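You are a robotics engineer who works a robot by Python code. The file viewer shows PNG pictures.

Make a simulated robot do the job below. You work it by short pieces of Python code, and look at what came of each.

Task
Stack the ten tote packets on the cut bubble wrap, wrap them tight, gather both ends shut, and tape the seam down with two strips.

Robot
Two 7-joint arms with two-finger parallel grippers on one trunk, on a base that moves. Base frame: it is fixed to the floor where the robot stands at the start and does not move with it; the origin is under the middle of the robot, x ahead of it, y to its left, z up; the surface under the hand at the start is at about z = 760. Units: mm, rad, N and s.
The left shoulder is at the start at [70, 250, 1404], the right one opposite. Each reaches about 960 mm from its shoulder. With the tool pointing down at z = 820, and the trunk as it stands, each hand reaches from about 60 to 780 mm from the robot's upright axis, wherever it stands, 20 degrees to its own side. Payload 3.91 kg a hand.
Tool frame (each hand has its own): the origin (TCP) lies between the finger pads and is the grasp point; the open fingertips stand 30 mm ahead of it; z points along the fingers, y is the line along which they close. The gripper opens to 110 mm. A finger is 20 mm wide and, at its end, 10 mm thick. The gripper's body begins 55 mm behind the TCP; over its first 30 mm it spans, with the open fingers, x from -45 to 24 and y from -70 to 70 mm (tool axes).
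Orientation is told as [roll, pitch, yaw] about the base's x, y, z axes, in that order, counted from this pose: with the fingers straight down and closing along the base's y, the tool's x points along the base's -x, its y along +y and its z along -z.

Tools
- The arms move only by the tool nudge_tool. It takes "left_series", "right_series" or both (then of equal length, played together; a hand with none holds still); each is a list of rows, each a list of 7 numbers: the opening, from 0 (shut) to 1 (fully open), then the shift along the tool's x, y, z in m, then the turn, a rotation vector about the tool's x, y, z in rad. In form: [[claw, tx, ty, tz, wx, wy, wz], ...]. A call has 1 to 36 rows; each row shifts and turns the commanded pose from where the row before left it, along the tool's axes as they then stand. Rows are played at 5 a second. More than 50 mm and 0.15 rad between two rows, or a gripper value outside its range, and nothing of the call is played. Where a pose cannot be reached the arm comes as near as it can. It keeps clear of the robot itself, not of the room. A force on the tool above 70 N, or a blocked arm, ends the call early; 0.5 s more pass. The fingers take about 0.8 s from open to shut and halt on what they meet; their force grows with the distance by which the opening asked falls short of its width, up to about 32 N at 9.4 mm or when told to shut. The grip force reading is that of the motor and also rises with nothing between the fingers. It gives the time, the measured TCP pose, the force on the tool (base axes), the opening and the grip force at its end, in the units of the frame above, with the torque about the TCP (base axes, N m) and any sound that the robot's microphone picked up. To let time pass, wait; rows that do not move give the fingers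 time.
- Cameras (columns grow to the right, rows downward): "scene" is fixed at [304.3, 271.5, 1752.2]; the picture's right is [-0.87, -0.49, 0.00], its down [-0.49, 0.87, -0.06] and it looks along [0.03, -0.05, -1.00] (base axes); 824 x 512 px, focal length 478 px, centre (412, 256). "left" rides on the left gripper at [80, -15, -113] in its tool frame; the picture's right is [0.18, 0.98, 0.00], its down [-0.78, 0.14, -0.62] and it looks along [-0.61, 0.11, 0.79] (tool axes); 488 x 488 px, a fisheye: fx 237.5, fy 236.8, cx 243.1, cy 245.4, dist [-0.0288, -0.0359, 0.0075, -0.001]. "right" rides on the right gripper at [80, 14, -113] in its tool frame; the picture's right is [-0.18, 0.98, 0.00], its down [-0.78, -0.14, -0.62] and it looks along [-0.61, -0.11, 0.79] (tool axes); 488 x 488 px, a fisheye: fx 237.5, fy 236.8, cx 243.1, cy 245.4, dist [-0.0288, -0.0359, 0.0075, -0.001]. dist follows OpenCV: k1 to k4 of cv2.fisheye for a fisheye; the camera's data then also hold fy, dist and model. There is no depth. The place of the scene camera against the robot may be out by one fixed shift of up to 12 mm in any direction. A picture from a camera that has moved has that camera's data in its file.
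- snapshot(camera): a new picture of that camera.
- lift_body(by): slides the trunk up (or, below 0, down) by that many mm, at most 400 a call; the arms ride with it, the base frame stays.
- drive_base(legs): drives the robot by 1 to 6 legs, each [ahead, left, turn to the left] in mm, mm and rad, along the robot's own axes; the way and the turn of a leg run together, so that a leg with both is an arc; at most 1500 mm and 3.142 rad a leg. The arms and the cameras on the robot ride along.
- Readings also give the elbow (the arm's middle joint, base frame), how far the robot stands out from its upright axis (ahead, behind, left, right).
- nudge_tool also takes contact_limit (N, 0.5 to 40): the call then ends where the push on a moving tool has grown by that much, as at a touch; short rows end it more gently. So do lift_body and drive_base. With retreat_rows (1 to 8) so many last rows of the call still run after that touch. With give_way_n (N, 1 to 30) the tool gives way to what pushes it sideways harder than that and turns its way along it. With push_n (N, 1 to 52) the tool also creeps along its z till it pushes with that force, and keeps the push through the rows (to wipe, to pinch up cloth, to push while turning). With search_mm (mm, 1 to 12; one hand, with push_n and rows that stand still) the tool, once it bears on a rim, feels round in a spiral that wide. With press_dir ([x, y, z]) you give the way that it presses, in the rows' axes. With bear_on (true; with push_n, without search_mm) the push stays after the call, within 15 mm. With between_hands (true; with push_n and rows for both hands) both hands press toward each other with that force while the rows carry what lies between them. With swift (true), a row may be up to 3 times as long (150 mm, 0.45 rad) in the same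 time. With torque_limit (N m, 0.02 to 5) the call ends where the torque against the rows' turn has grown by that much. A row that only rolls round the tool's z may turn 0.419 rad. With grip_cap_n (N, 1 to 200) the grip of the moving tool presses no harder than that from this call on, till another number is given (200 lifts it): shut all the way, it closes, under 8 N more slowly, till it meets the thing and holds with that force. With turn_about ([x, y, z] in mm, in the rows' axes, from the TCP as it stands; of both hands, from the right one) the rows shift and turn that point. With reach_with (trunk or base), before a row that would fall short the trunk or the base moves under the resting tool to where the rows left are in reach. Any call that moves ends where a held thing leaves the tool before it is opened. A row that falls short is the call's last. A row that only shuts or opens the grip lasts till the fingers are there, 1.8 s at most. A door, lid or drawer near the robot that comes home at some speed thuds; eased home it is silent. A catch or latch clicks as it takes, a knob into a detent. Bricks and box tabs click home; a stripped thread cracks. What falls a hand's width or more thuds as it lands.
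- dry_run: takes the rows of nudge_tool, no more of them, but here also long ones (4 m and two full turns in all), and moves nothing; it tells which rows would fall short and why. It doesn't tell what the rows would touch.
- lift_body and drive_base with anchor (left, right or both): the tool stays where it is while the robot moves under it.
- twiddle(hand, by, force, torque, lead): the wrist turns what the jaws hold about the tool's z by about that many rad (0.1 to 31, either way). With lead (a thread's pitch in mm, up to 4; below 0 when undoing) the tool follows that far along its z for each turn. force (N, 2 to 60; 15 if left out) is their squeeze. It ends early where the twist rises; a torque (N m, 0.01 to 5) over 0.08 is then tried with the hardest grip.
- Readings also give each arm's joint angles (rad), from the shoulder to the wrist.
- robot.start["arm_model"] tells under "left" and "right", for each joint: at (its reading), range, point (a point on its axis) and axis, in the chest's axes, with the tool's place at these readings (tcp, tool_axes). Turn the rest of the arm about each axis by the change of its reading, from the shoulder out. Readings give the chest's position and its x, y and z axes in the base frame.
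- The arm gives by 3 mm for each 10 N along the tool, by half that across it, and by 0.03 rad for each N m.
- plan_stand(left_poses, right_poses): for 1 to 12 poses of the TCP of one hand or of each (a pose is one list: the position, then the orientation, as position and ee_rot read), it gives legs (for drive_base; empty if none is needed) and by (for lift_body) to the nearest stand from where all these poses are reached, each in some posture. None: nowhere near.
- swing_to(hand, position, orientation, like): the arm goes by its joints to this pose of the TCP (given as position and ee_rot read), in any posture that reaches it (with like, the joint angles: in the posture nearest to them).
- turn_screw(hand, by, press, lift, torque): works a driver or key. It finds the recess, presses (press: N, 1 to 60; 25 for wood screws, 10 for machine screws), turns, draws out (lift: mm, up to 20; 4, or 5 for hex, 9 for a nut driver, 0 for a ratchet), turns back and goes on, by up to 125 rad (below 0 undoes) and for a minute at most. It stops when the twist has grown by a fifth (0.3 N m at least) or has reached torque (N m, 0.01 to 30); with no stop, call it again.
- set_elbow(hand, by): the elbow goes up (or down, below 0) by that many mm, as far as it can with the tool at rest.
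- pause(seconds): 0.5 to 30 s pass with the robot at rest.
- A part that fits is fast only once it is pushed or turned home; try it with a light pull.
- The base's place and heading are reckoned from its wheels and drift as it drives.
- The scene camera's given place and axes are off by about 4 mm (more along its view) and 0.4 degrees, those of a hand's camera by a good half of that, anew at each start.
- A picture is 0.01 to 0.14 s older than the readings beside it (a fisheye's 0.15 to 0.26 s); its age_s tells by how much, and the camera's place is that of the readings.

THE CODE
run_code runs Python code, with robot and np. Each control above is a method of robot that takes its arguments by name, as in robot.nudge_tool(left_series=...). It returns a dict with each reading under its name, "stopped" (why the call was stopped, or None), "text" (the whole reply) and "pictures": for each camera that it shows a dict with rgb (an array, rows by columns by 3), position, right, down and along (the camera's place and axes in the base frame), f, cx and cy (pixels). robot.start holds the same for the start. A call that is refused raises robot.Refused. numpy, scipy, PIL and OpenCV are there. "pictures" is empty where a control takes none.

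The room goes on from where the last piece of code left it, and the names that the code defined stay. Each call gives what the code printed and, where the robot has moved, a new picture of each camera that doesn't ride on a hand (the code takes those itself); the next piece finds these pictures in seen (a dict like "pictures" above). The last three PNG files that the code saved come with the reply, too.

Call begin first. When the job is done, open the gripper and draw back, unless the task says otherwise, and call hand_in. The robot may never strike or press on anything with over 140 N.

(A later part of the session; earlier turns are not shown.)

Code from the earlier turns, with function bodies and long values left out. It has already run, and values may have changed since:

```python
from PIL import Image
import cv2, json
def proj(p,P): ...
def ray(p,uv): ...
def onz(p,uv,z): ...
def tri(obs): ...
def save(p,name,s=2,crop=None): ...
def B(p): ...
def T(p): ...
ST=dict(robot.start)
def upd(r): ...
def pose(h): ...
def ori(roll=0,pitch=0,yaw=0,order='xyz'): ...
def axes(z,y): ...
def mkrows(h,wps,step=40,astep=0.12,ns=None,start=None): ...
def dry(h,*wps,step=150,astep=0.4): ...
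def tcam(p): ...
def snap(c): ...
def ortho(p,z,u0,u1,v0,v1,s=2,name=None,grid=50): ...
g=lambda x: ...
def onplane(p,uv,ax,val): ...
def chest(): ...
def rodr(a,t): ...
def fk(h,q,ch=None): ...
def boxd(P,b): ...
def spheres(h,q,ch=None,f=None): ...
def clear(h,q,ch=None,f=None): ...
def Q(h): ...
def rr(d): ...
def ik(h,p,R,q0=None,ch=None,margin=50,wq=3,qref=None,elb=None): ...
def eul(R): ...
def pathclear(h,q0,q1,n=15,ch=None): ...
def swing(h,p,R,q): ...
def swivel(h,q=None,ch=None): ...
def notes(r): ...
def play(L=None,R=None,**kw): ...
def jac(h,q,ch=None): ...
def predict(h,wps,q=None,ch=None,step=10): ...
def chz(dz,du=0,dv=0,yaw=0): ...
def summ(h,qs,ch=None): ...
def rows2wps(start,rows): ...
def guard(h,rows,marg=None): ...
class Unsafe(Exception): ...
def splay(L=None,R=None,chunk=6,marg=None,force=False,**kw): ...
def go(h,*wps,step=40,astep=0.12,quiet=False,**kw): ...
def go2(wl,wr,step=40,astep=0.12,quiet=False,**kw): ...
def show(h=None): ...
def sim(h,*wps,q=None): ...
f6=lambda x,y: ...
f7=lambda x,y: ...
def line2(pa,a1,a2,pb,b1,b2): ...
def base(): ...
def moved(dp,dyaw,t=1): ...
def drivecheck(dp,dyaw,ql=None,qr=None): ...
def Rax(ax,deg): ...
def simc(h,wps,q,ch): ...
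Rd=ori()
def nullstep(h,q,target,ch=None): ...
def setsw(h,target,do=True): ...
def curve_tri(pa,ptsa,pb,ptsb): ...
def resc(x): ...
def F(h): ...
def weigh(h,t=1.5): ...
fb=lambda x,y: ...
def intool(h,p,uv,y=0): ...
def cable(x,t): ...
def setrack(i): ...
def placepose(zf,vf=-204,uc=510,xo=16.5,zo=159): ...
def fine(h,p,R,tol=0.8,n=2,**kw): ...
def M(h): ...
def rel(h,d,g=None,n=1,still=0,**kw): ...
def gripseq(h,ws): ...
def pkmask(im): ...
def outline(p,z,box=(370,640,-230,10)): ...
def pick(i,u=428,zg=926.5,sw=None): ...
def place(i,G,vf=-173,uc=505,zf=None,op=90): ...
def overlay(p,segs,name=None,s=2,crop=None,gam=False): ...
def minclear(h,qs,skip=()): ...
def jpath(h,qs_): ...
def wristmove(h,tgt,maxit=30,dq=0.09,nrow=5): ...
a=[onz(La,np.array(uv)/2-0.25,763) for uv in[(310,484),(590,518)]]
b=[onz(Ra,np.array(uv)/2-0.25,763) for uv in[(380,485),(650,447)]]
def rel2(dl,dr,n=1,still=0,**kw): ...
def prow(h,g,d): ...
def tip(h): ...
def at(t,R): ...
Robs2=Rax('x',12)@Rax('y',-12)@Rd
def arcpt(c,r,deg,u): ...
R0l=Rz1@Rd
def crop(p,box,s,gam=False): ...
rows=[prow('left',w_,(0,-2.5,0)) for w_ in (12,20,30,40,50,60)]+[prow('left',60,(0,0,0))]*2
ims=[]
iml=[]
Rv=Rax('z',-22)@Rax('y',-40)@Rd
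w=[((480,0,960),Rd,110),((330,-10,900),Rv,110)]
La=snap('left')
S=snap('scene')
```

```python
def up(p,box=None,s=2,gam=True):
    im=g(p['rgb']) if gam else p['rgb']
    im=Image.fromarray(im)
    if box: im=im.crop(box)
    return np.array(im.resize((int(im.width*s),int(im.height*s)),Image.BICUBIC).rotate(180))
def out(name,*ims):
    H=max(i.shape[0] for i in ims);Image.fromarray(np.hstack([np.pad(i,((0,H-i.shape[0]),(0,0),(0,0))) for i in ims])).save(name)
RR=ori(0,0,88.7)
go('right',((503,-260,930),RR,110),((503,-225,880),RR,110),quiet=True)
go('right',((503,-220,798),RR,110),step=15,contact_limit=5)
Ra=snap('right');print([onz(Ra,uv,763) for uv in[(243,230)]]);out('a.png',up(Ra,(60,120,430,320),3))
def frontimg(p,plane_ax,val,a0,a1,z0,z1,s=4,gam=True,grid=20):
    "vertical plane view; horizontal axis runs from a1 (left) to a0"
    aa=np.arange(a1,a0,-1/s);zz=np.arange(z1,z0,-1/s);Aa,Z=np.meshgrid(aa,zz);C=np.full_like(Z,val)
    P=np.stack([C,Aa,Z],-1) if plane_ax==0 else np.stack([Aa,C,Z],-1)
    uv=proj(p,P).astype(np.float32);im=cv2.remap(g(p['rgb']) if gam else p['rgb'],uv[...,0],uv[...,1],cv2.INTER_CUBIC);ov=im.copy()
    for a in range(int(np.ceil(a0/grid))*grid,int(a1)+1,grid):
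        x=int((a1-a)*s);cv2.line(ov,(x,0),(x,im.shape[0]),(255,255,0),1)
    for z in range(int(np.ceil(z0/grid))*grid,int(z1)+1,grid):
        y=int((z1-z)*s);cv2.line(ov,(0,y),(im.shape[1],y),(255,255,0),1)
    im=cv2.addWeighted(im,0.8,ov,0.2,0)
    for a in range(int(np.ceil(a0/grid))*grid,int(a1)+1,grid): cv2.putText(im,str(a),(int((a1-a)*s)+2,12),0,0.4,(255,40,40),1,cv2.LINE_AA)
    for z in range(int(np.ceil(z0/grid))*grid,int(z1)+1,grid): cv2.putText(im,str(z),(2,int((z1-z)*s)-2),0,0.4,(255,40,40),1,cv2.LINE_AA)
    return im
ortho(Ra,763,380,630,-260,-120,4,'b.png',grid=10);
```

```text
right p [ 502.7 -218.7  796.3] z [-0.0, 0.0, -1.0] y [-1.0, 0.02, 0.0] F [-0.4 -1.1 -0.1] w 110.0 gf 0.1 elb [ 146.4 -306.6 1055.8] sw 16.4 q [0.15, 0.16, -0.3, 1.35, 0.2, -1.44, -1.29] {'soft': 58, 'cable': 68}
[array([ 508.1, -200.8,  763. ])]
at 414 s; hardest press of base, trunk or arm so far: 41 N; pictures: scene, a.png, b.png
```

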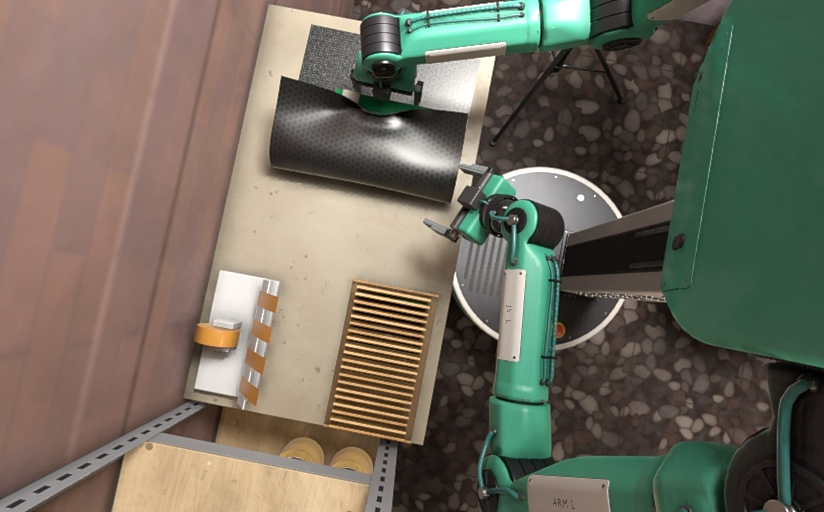

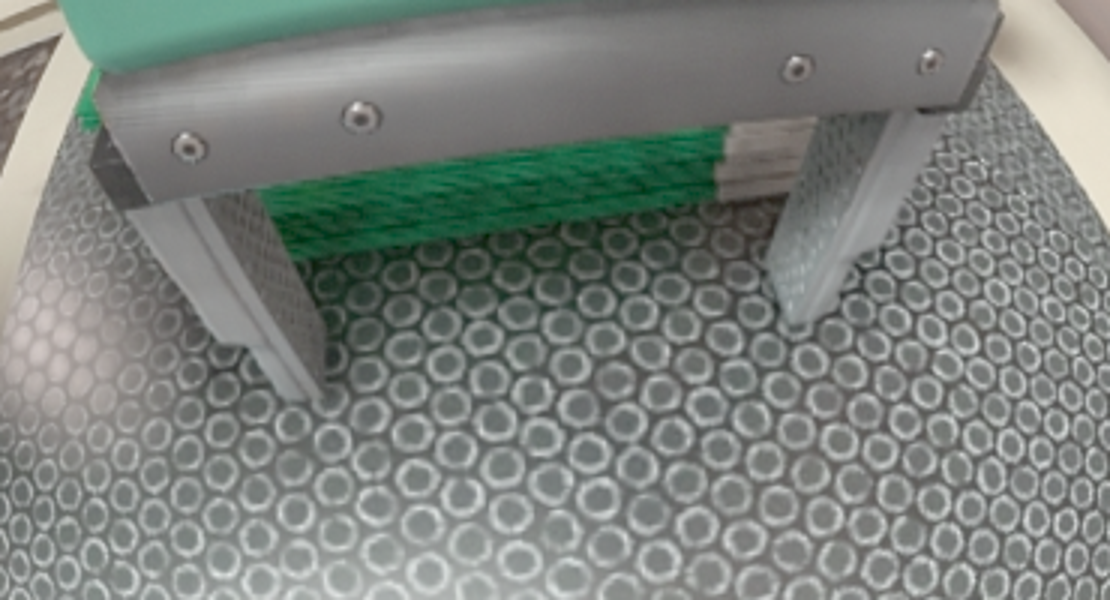

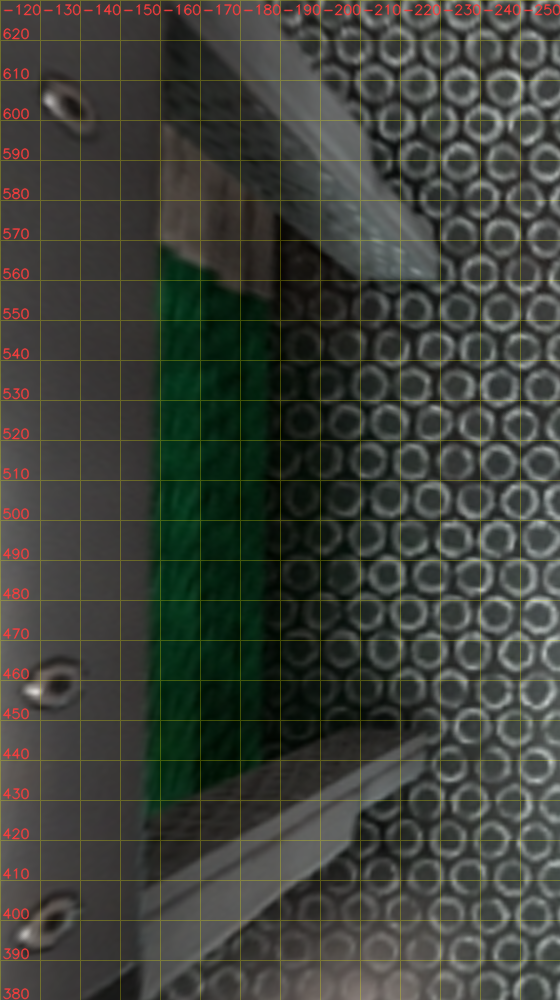

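```python
go('right',((503,-204,797),RR,110),step=8,quiet=True)
go('right',((503,-191,797),RR,110),step=2.5);print(F('right'))
go('right',((503,-215,799),RR,110),((503,-240,880),RR,110),((480,-290,950),RR,110),step=30,quiet=True)
S=snap('scene');a=ortho(S,763,280,760,-380,60,2);Ra=snap('right');b=ortho(Ra,763,280,760,-380,-120,2);out('a.png',a,b)
```

```text
right p [ 504.2 -191.4  796.8] z [-0.0, 0.0, -1.0] y [-1.0, 0.02, 0.0] F [ 0.3 -0.1  0.2] w 110.0 gf 0.0 elb [ 148.9 -291.2 1052.7] sw 14.0 q [0.16, 0.13, -0.33, 1.34, 0.17, -1.45, -1.26] {'soft': 67}
[ 0.3 -0.1  0.2]
Traceback (most recent call last):
  File "code74", line 4, in <module>
    go('right',((503,-215,799),RR,110),((503,-240,880),RR,110),((480,-290,950),RR,110),step=30,quiet=True)
    ~~^^^^^^^^^^^^^^^^^^^^^^^^^^^^^^^^^^^^^^^^^^^^^^^^^^^^^^^^^^^^^^^^^^^^^^^^^^^^^^^^^^^^^^^^^^^^^^^^^^^^
  File "code17", line 39, in go
    r=splay(L=rows,**kw) if h=='left' else splay(R=rows,**kw)
                                           ~~~~~^^^^^^^^^^^^^
  File "code17", line 32, in splay
    if bad: raise Unsafe(f'{h} at row {i}/{n}: {bad}')
            ^^^^^^^^^^^^^^^^^^^^^^^^^^^^^^^^^^^^^^^^^^
Unsafe: right at row 0/7: {'soft': 12}
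at 416 s; hardest press of base, trunk or arm so far: 41 N; pictures: scene
```

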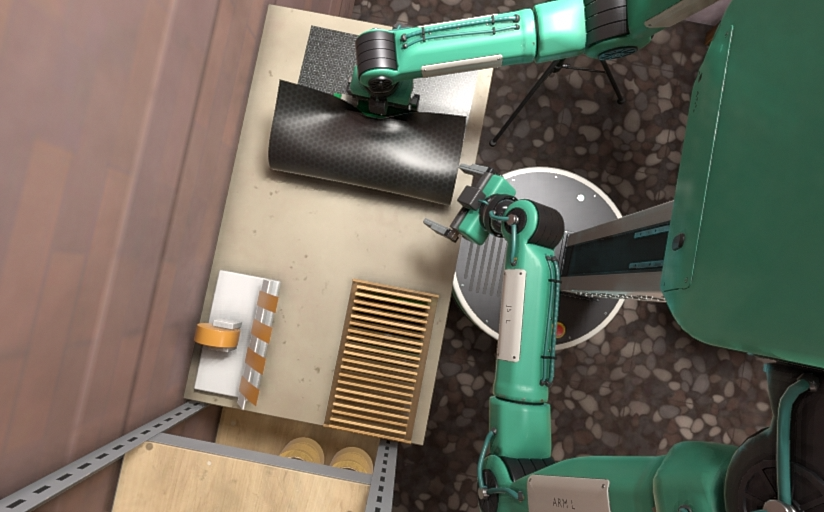

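```python
S=snap('scene');a=ortho(S,763,280,760,-380,60,1.6)
go('right',((503,-171,797),RR,110),step=4,quiet=True)
S=snap('scene');b=ortho(S,763,280,760,-380,60,1.6);out('a.png',a,b);show('right')
```

```text
right p [ 503.7 -170.8  797.7] z [-0.0, 0.0, -1.0] y [-1.0, 0.02, 0.0] F [-0.6 -1.2 -0.7] w 110.0 gf 0.1 elb [ 154.2 -279.3 1050.9] sw 12.2 q [0.16, 0.1, -0.35, 1.33, 0.15, -1.45, -1.23] {'soft': 71}
at 418 s; hardest press of base, trunk or arm so far: 41 N; pictures: scene, a.png
```

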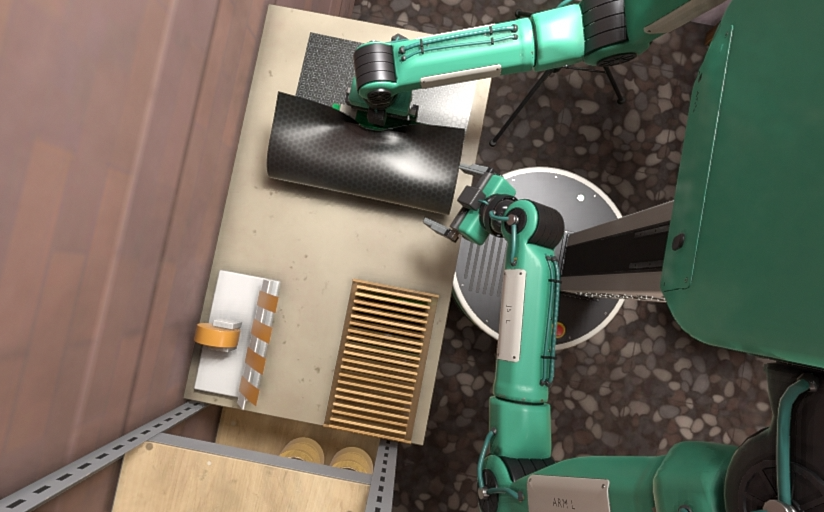

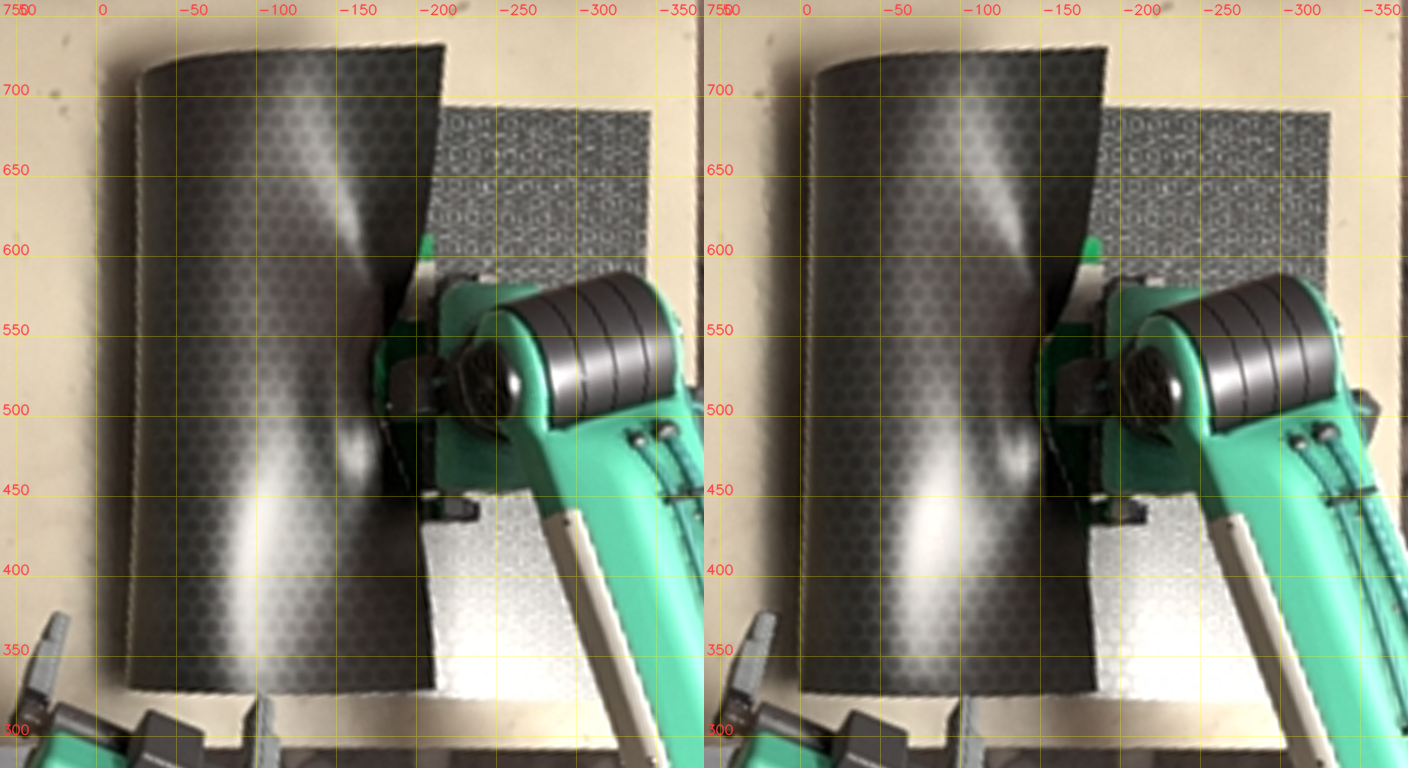

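```python
go('right',((503,-146,797),RR,110),step=4,quiet=True)
go('right',((503,-172,799),RR,110),((510,-200,880),RR,110),((520,-240,930),RR,110),step=30)
S=snap('scene');a=ortho(S,763,280,760,-380,60,2);Ra=snap('right');b=ortho(Ra,763,280,760,-380,-80,2);out('a.png',a,b)
out('b.png',up(snap('left'),(20,30,420,300),3))
```

```text
right p [ 520.7 -240.9  931.1] z [0.0, -0.0, -1.0] y [-1.0, 0.02, -0.0] F [ 0.1 -0.   0.7] w 110.0 gf 0.0 elb [ 162.8 -329.4 1063. ] sw 17.5 q [0.19, 0.21, -0.24, 1.66, 0.25, -1.78, -1.29] {'soft': 52}
at 424 s; hardest press of base, trunk or arm so far: 41 N; pictures: scene, a.png, b.png
```

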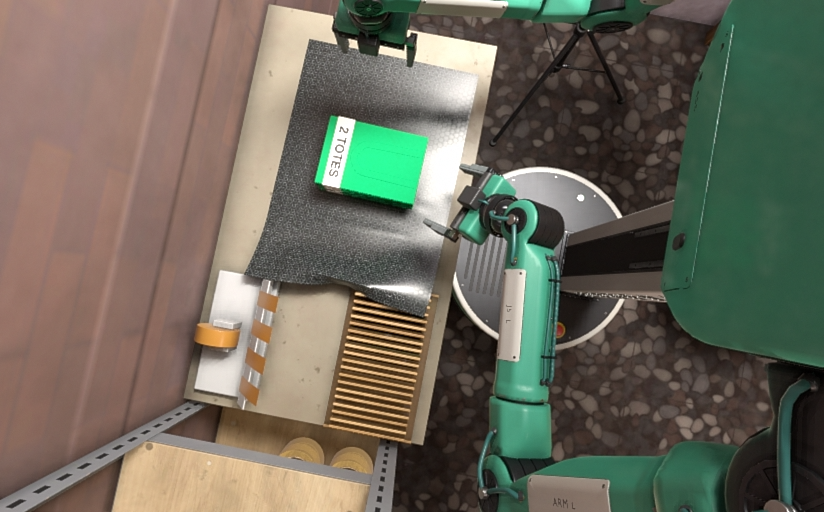

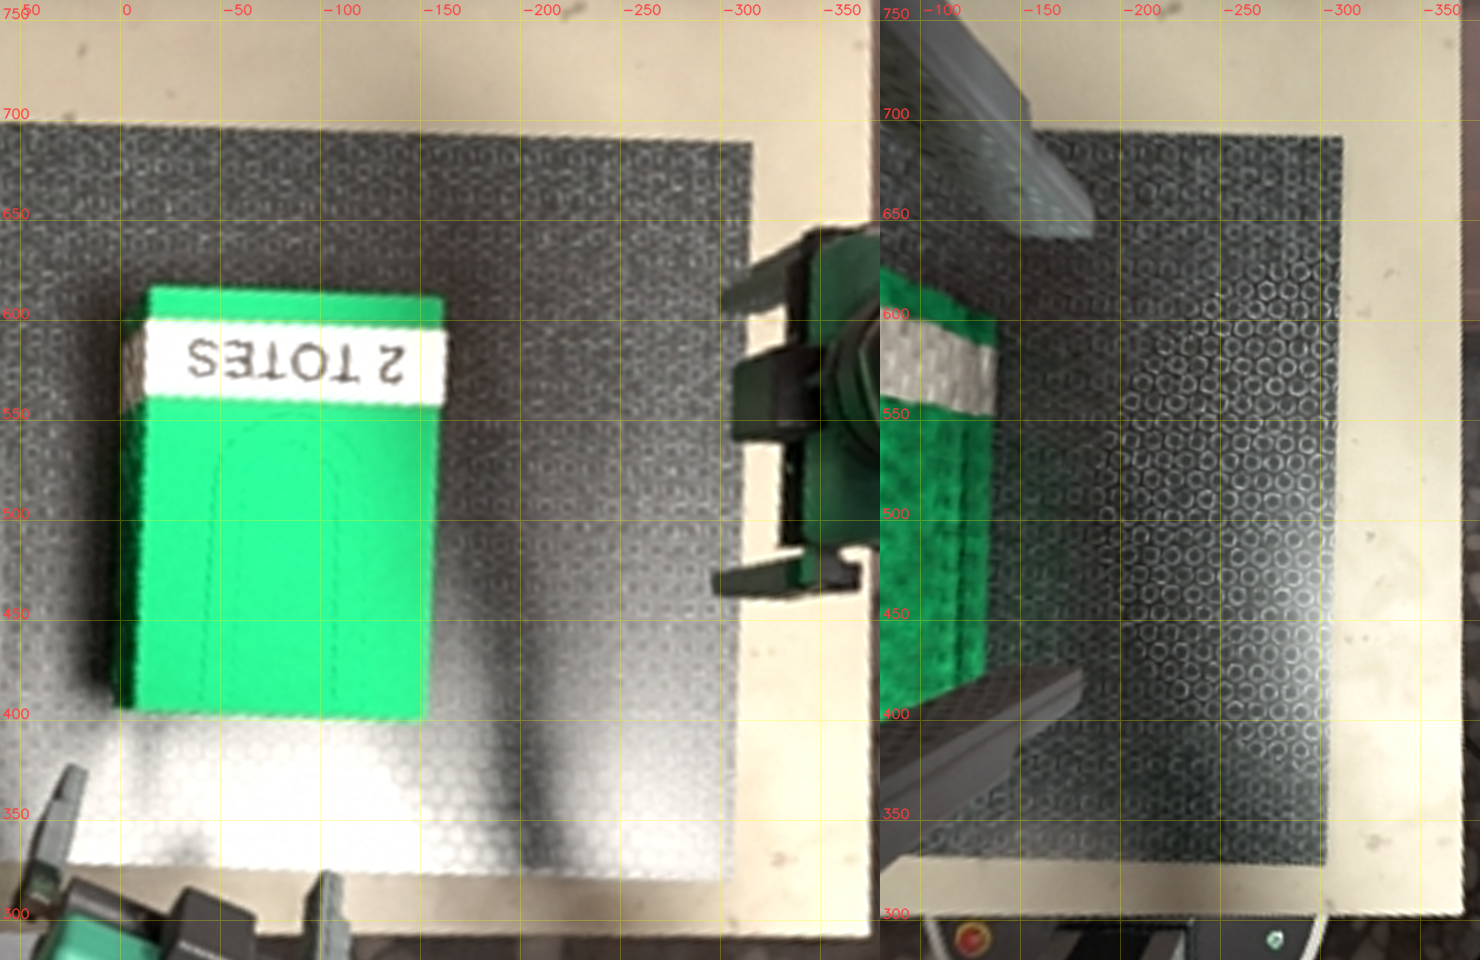

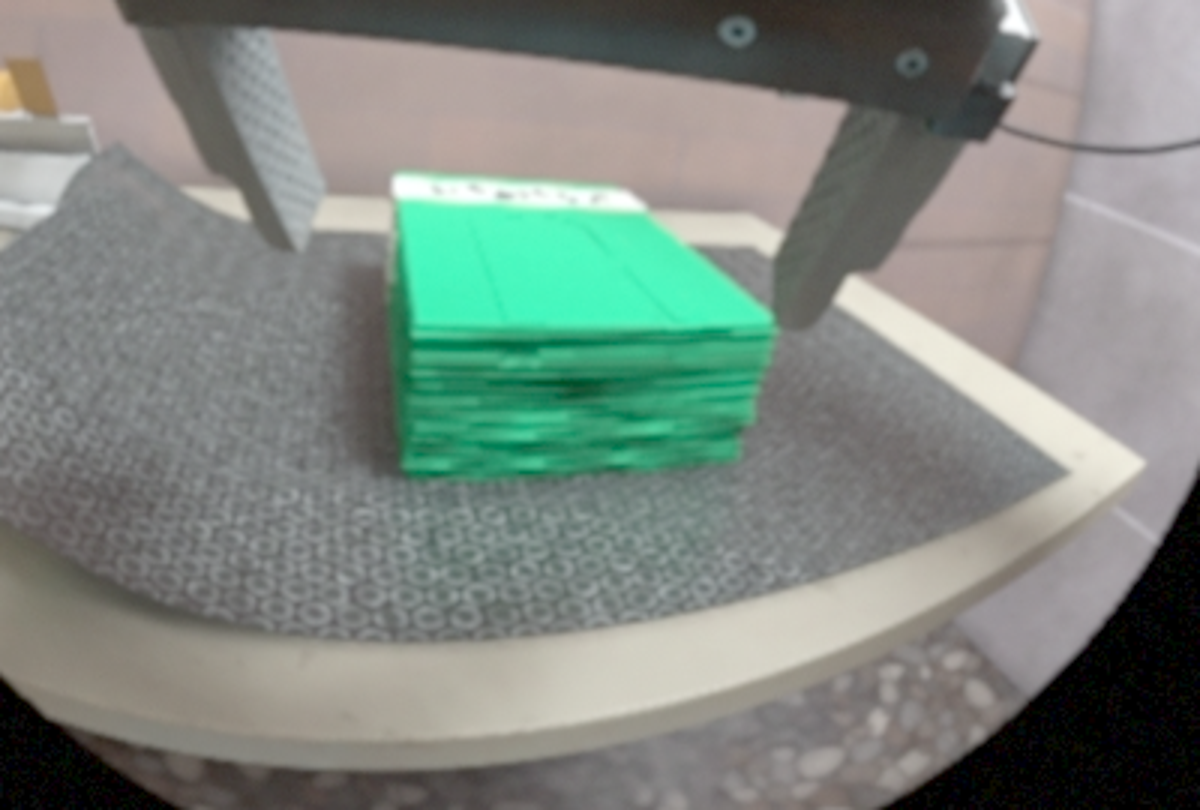

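```python
S=snap('scene');a=ortho(S,815,280,800,-20,320,2.5)
La=snap('left');out('a.png',a,up(La,(280,60,488,330),4))
Rp=ori(0,0,-1.5)
sim('right',((540,-215,900),Rp),((540,-215,796),Rp))
sim('left',((340,-68,900),Rp),((375,-68,797),Rp))
```

```text
right {'soft': 52, 'soft2': 90, 'cable': 90} lim [1.34, 0.22, 2.32, 0.86, 2.61, 0.22, 1.71] q [0.23, -0.15, 0.13, 1.21, -0.18, -1.42, -0.04] elb [ 177.8 -193.8 1061.1] -14.3
left {'post1': 119} lim [1.44, 0.47, 1.06, 0.59, 2.5, 0.33, 1.75] q [0.35, 0.06, -1.21, 1.32, 0.36, -1.4, 1.1] elb [ 213.   255.1 1069.2] 29.7
at 424 s; hardest press of base, trunk or arm so far: 41 N; pictures: a.png
```

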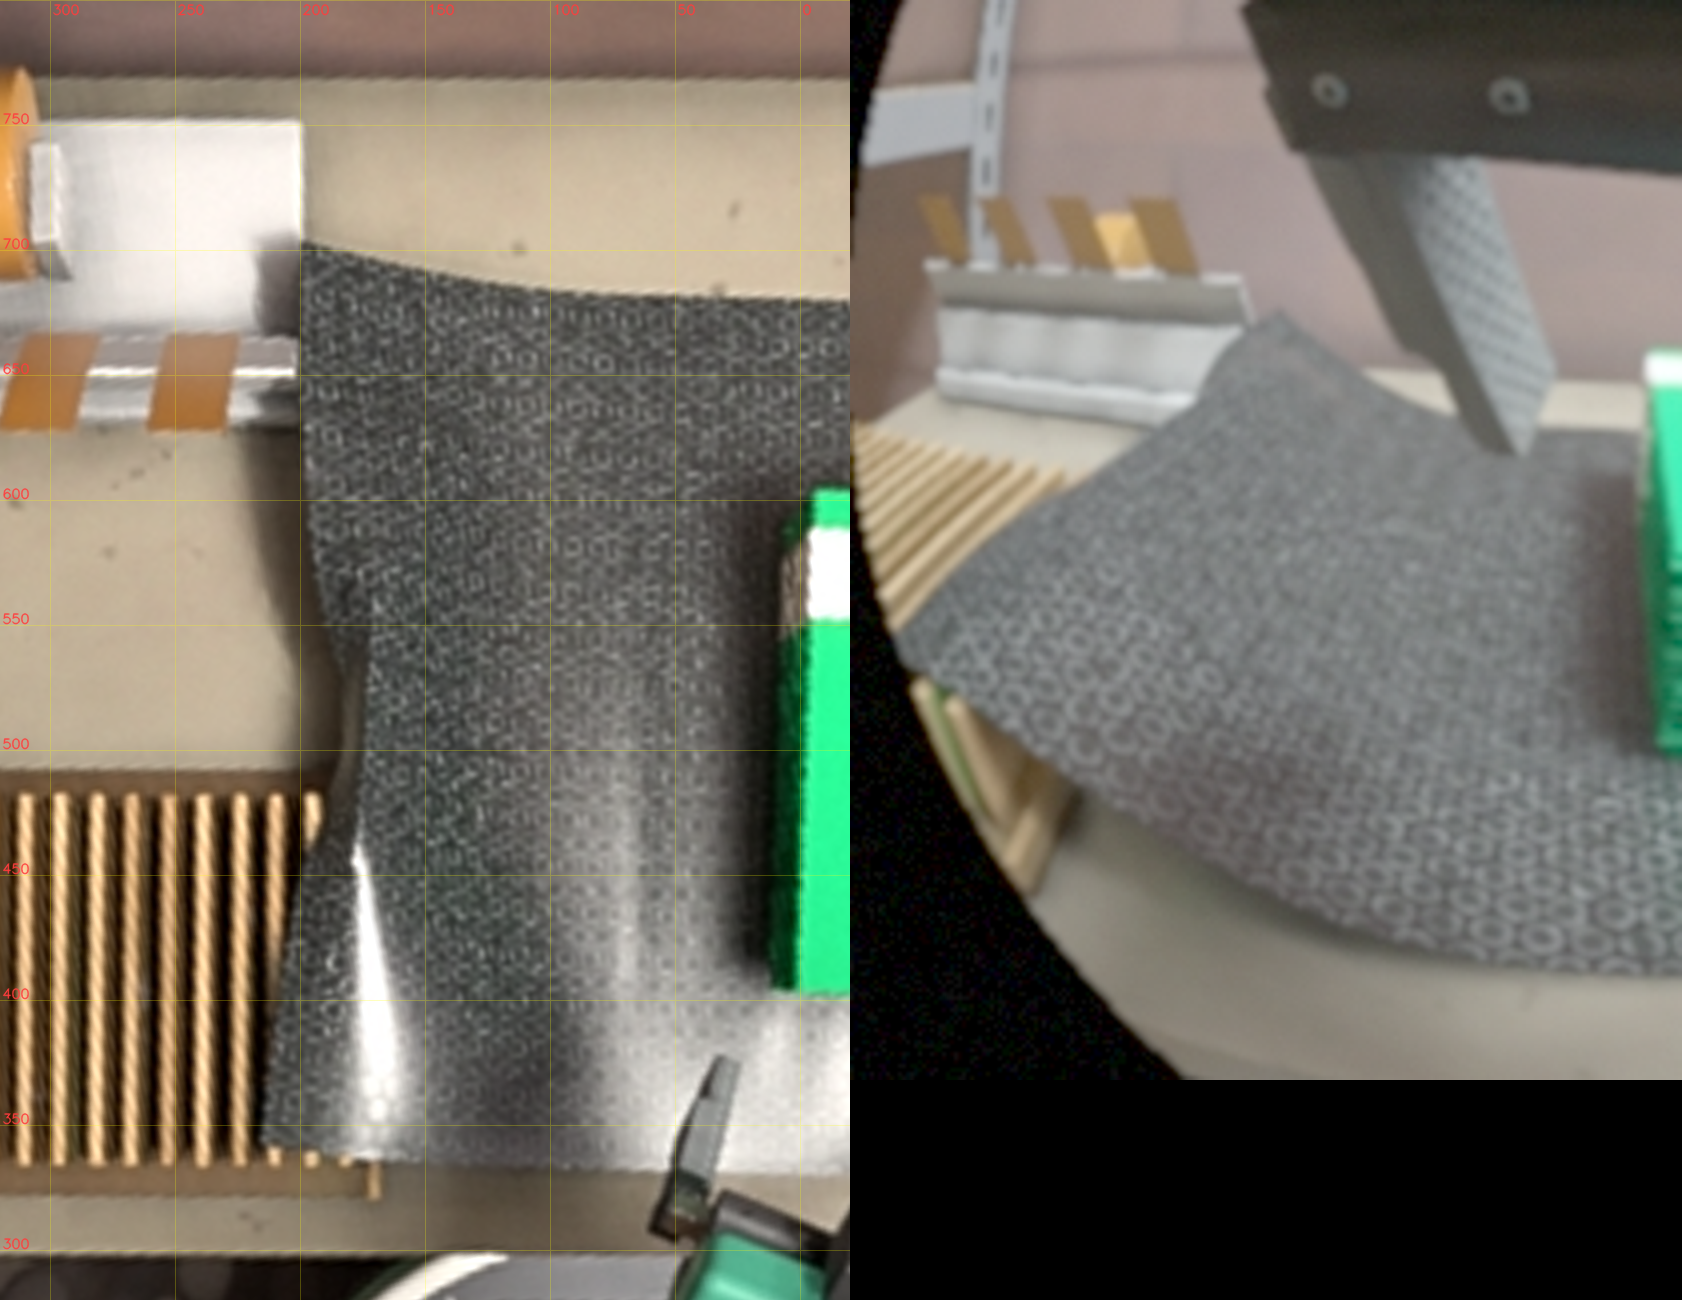

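```python
go('right',((540,-232,900),Rp,100),((540,-232,800),Rp,100),quiet=True)
rel('right',(0,0,-12),n=6,contact_limit=5);show('right')
play(R=[prow('right',100,(0,0,0))]*4,push_n=14,bear_on=True);show('right')
go('left',((345,-66,900),Rp,90),((372,-66,860),Rp,90),quiet=True)
go('left',((375,-66,797),Rp,90),step=15,contact_limit=5)
go('left',((406,-67,797),Rp,90),step=3);show('right')
La=snap('left');out('a.png',up(La,None,1.6),up(snap('right'),None,1.6))
```

```text
NOTE: ["stopped in row 6 (right hand): the force on the tool changed by as much as was asked; the commanded pose now lies on the row's line, as far along as the tool got"]
right p [ 539.6 -231.5  793.6] z [-0.0, 0.0, -1.0] y [0.03, 1.0, 0.0] F [ 0.3 -0.3 -0.5] w 100.0 gf 0.0 elb [ 172.3 -203.2 1059.3] sw -12.3 q [0.22, -0.13, 0.14, 1.22, -0.15, -1.43, -0.06] {'soft': 72}
right p [ 538.6 -231.1  794.5] z [-0.0, 0.0, -1.0] y [0.03, 1.0, 0.0] F [-1.6 -1.4 13.6] w 100.0 gf 0.1 elb [ 177.2 -202.4 1060.9] sw -12.4 q [0.22, -0.13, 0.14, 1.21, -0.15, -1.42, -0.06] {'soft': 72}
left p [375.1 -67.  798.7] z [0.0, -0.0, -1.0] y [0.03, 1.0, -0.0] F [-0.3  0.  -0.2] w 90.0 gf 0.1 elb [ 212.6  255.5 1068.5] sw 29.2 q [0.34, 0.06, -1.21, 1.33, 0.34, -1.4, 1.1] {}
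left p [407.4 -67.1 795.1] z [-0.0, 0.0, -1.0] y [0.02, 1.0, 0.0] F [-0.9 -0.1  0.3] w 90.0 gf 0.0 elb [ 226.1  247.5 1073.1] sw 30.6 q [0.39, 0.03, -1.18, 1.24, 0.38, -1.38, 1.05] {}
right p [ 538.2 -230.9  793.3] z [-0.0, -0.0, -1.0] y [0.03, 1.0, -0.0] F [-1.4  0.8 14.2] w 100.0 gf 0.0 elb [ 176.1 -202.  1059.6] sw -12.4 q [0.22, -0.13, 0.14, 1.21, -0.15, -1.42, -0.06] {'soft': 71}
at 440 s; hardest press of base, trunk or arm so far: 41 N; pictures: scene, a.png
```

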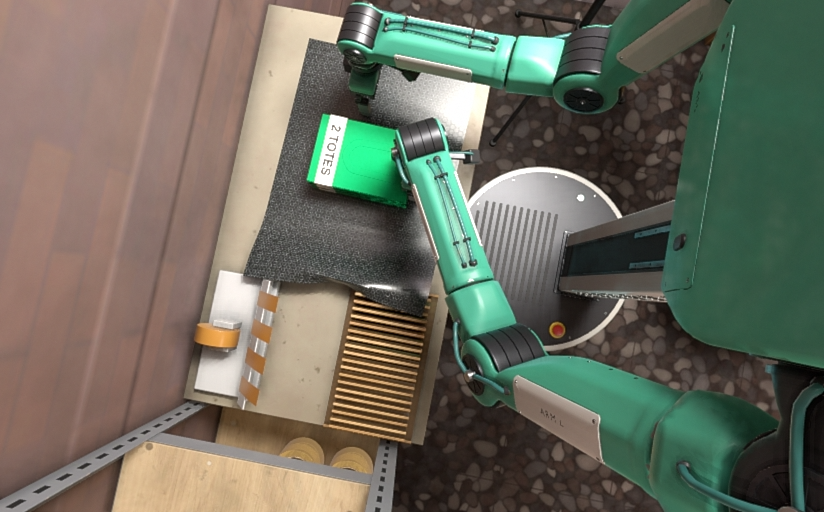

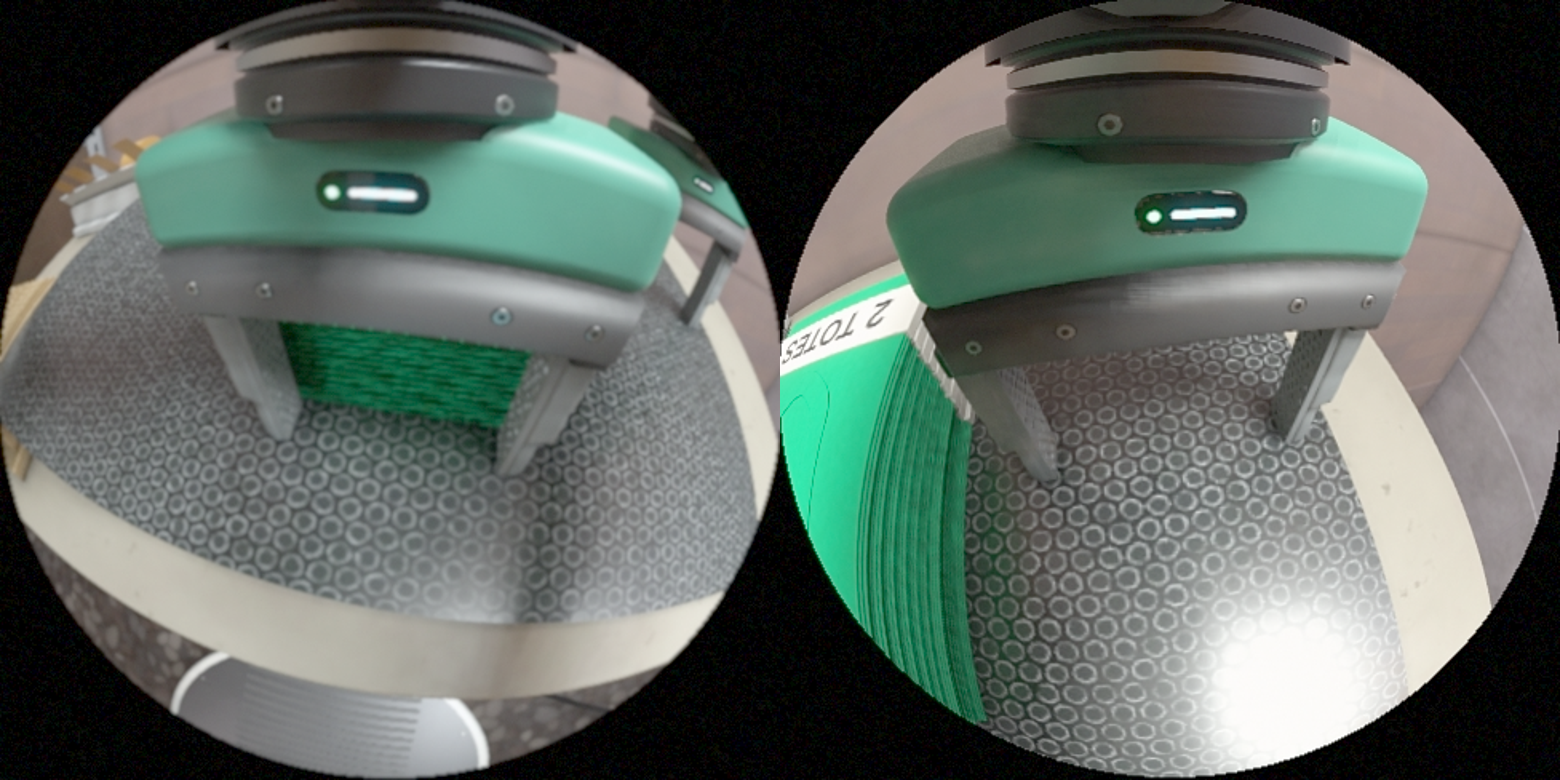

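```python
go('left',((380,-66,800),Rp,90),((360,-50,880),Rp,90),((333,-8,900),Rv,110),step=30,quiet=True)
go('right',((538,-232,830),Rp,100),((520,-262,900),Rp,100),quiet=True)
S=snap('scene');a=ortho(S,763,280,760,-380,60,2);Ra=snap('right');b=ortho(Ra,763,280,760,-380,-80,2);out('a.png',a,b)
out('b.png',up(snap('left'),(20,30,420,300),3))
```

```text
at 445 s; hardest press of base, trunk or arm so far: 41 N; pictures: scene, a.png, b.png
```

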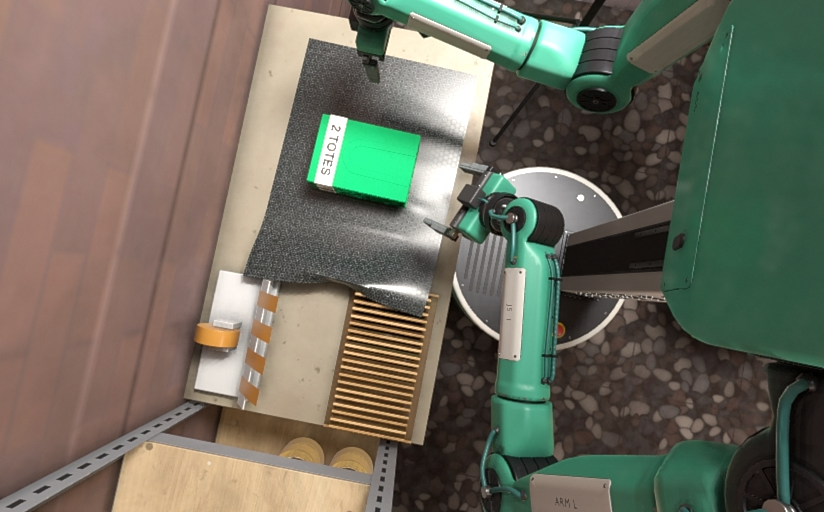

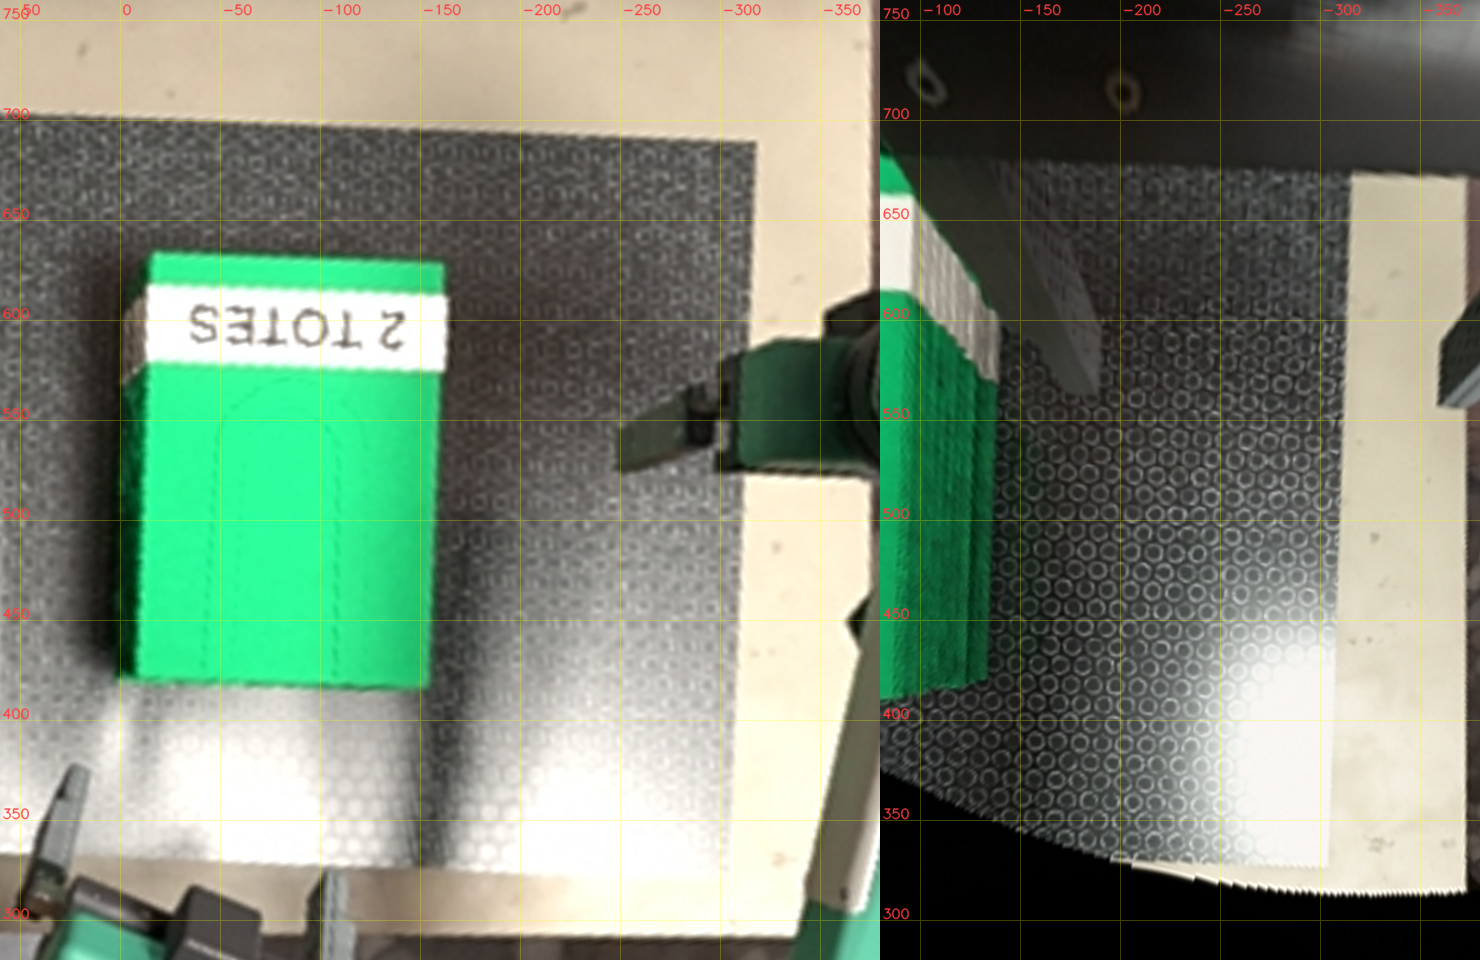

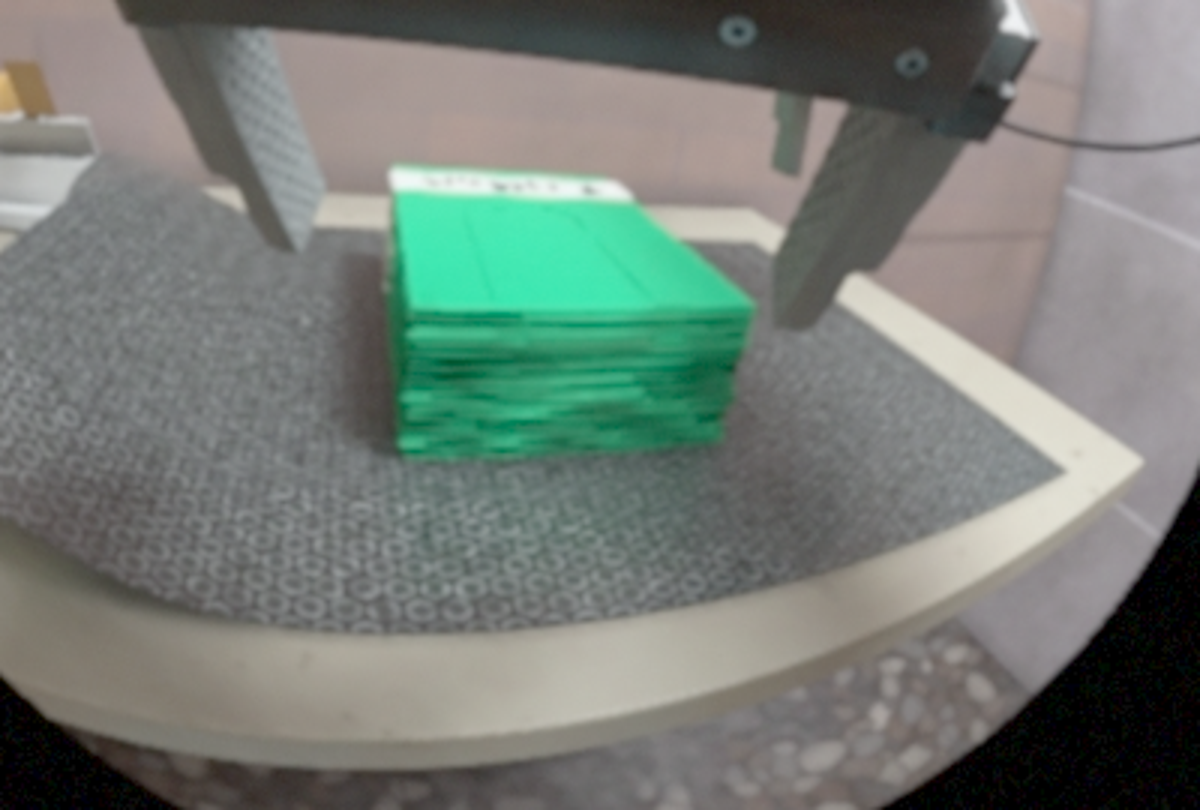

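```python
Rz18=Rax('z',-1.8)
R5=Rz18@Rax('x',5)@Rd
def fat(t,R,w,side):
    "TCP such that the inner tip corner of finger `side` (+1/-1 along y) is at t"
    return np.array(t,float)-30*R[:,2]-side*w/2*R[:,1]
def ftip(h,side):
    p,R=pose(h);return p+30*R[:,2]+side*ST[h+'_width']/2*R[:,1]
go('right',(fat((515,-319,800),R5,110,-1),R5,110),(fat((515,-319,768),R5,110,-1),R5,110),quiet=True)
rel('right',(0,0,-12),n=8,contact_limit=3);print(ftip('right',-1),F('right'))
zt0=ftip('right',-1)[2]
ims=[]
def both():
    return np.vstack([up(snap('right'),(100,60,420,300),1.6),up(snap('left'),(0,60,320,300),1.6)])
rel('right',(0,24,0.3),n=8,still=2);print(ftip('right',-1),F('right'));ims.append(both())
rel('right',(0,1.5,14),n=4,still=2);print(ftip('right',-1),F('right'));ims.append(both())
rel('right',(0,4,20),n=4,still=2);print(ftip('right',-1),F('right'));ims.append(both())
out('a.png',*ims)
```

```text
NOTE: ["stopped in row 8 (right hand): the force on the tool changed by as much as was asked; the commanded pose now lies on the row's line, as far along as the tool got"]
[ 514.4 -318.3  760.3] [-0.3  0.6 -0.2]
[ 514.8 -295.1  761.8] [-0.5 -0.5 -0.4]
[ 514.5 -292.9  775.1] [ 0.4 -0.3 -0.1]
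[ 513.3 -289.6  795. ] [ 0.2 -0.4  0.5]
at 453 s; hardest press of base, trunk or arm so far: 41 N; pictures: scene, a.png
```

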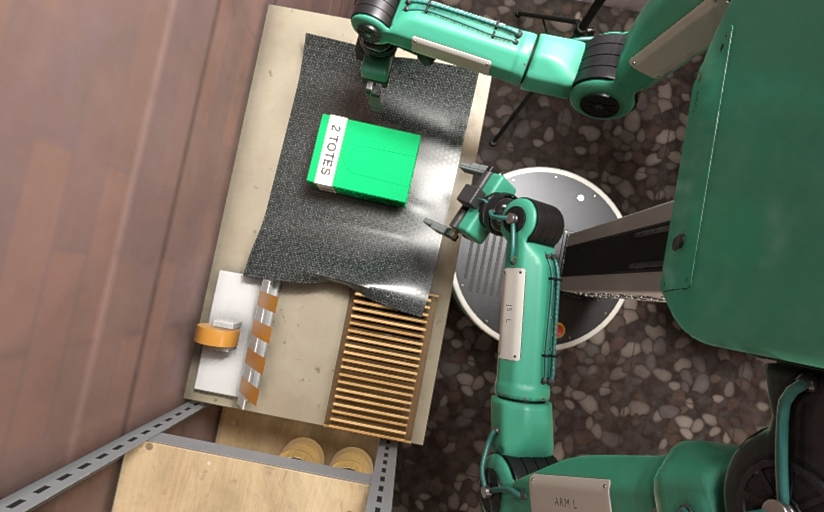

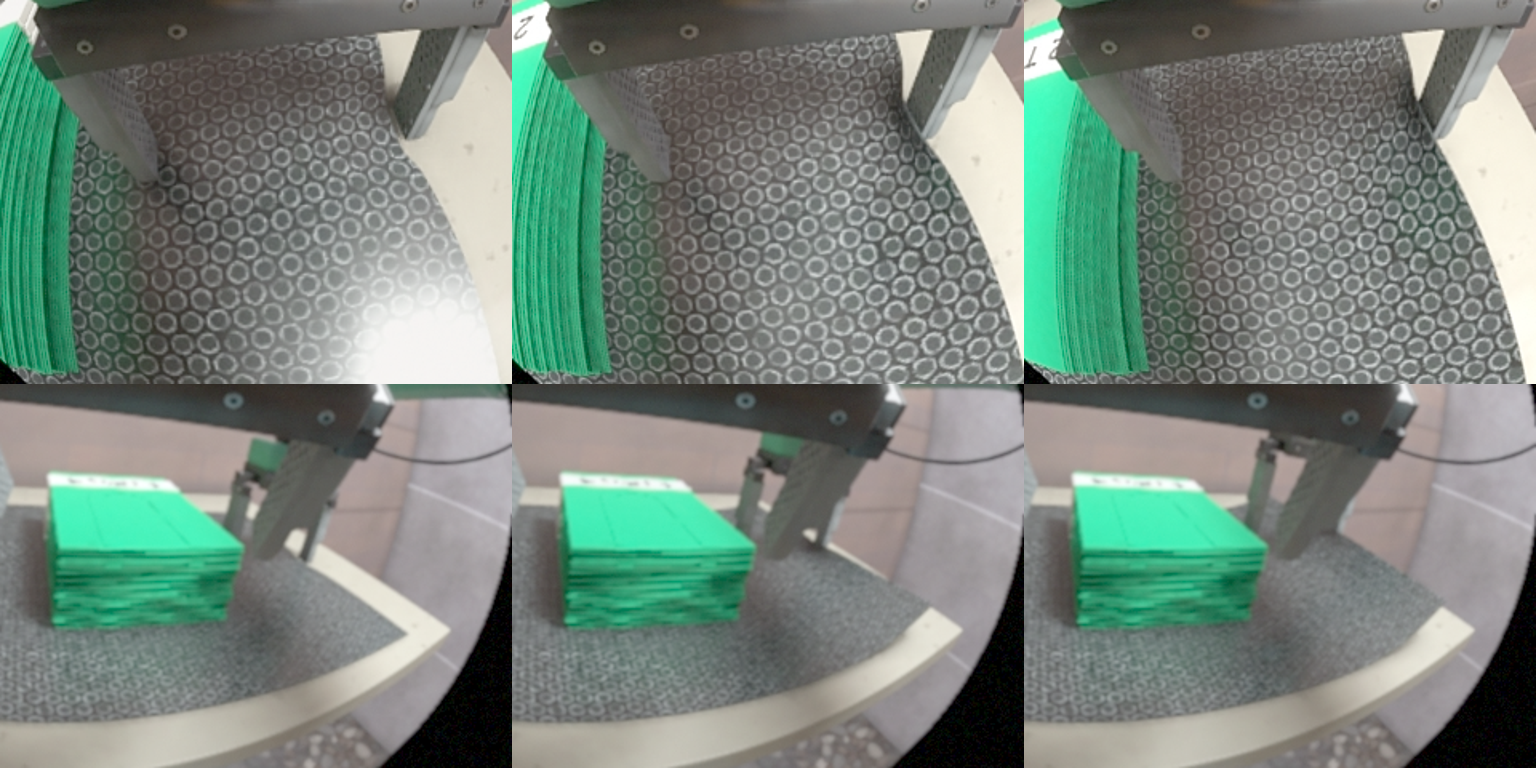

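```python
rel('right',(0,-4,-20),n=3);rel('right',(0,-28,-10),n=4)
go('right',((515,-262,900),Rp,110),quiet=True)
Rt=Rax('y',-35)@Rd
w=[((420,100,980),Rax('z',-10)@Rt,110),((540,200,930),Rt,110)]
sim('left',*w);go('left',*w)
Lt1=snap('left');out('a.png',up(Lt1,(100,100,420,320),4,False))
```

```text
left {'post1': 41, 'board2': 102, 'bottle': 110} lim [1.43, 0.84, 1.09, 0.4, 2.53, 0.66, 1.79] q [0.48, 0.71, -1.16, 1.8, 0.16, -1.1, 1.18] elb [ 222.3  495.1 1167.5] 66.8
left p [540.2 200.8 930.6] z [0.57, -0.0, -0.82] y [0.0, 1.0, -0.0] F [-0.4  0.1 -0.3] w 109.8 gf 0.1 elb [ 218.1  499.3 1168.7] sw 66.5 q [0.47, 0.71, -1.15, 1.81, 0.16, -1.1, 1.18] {'post1': 41}
at 460 s; hardest press of base, trunk or arm so far: 41 N; pictures: scene, a.png
```

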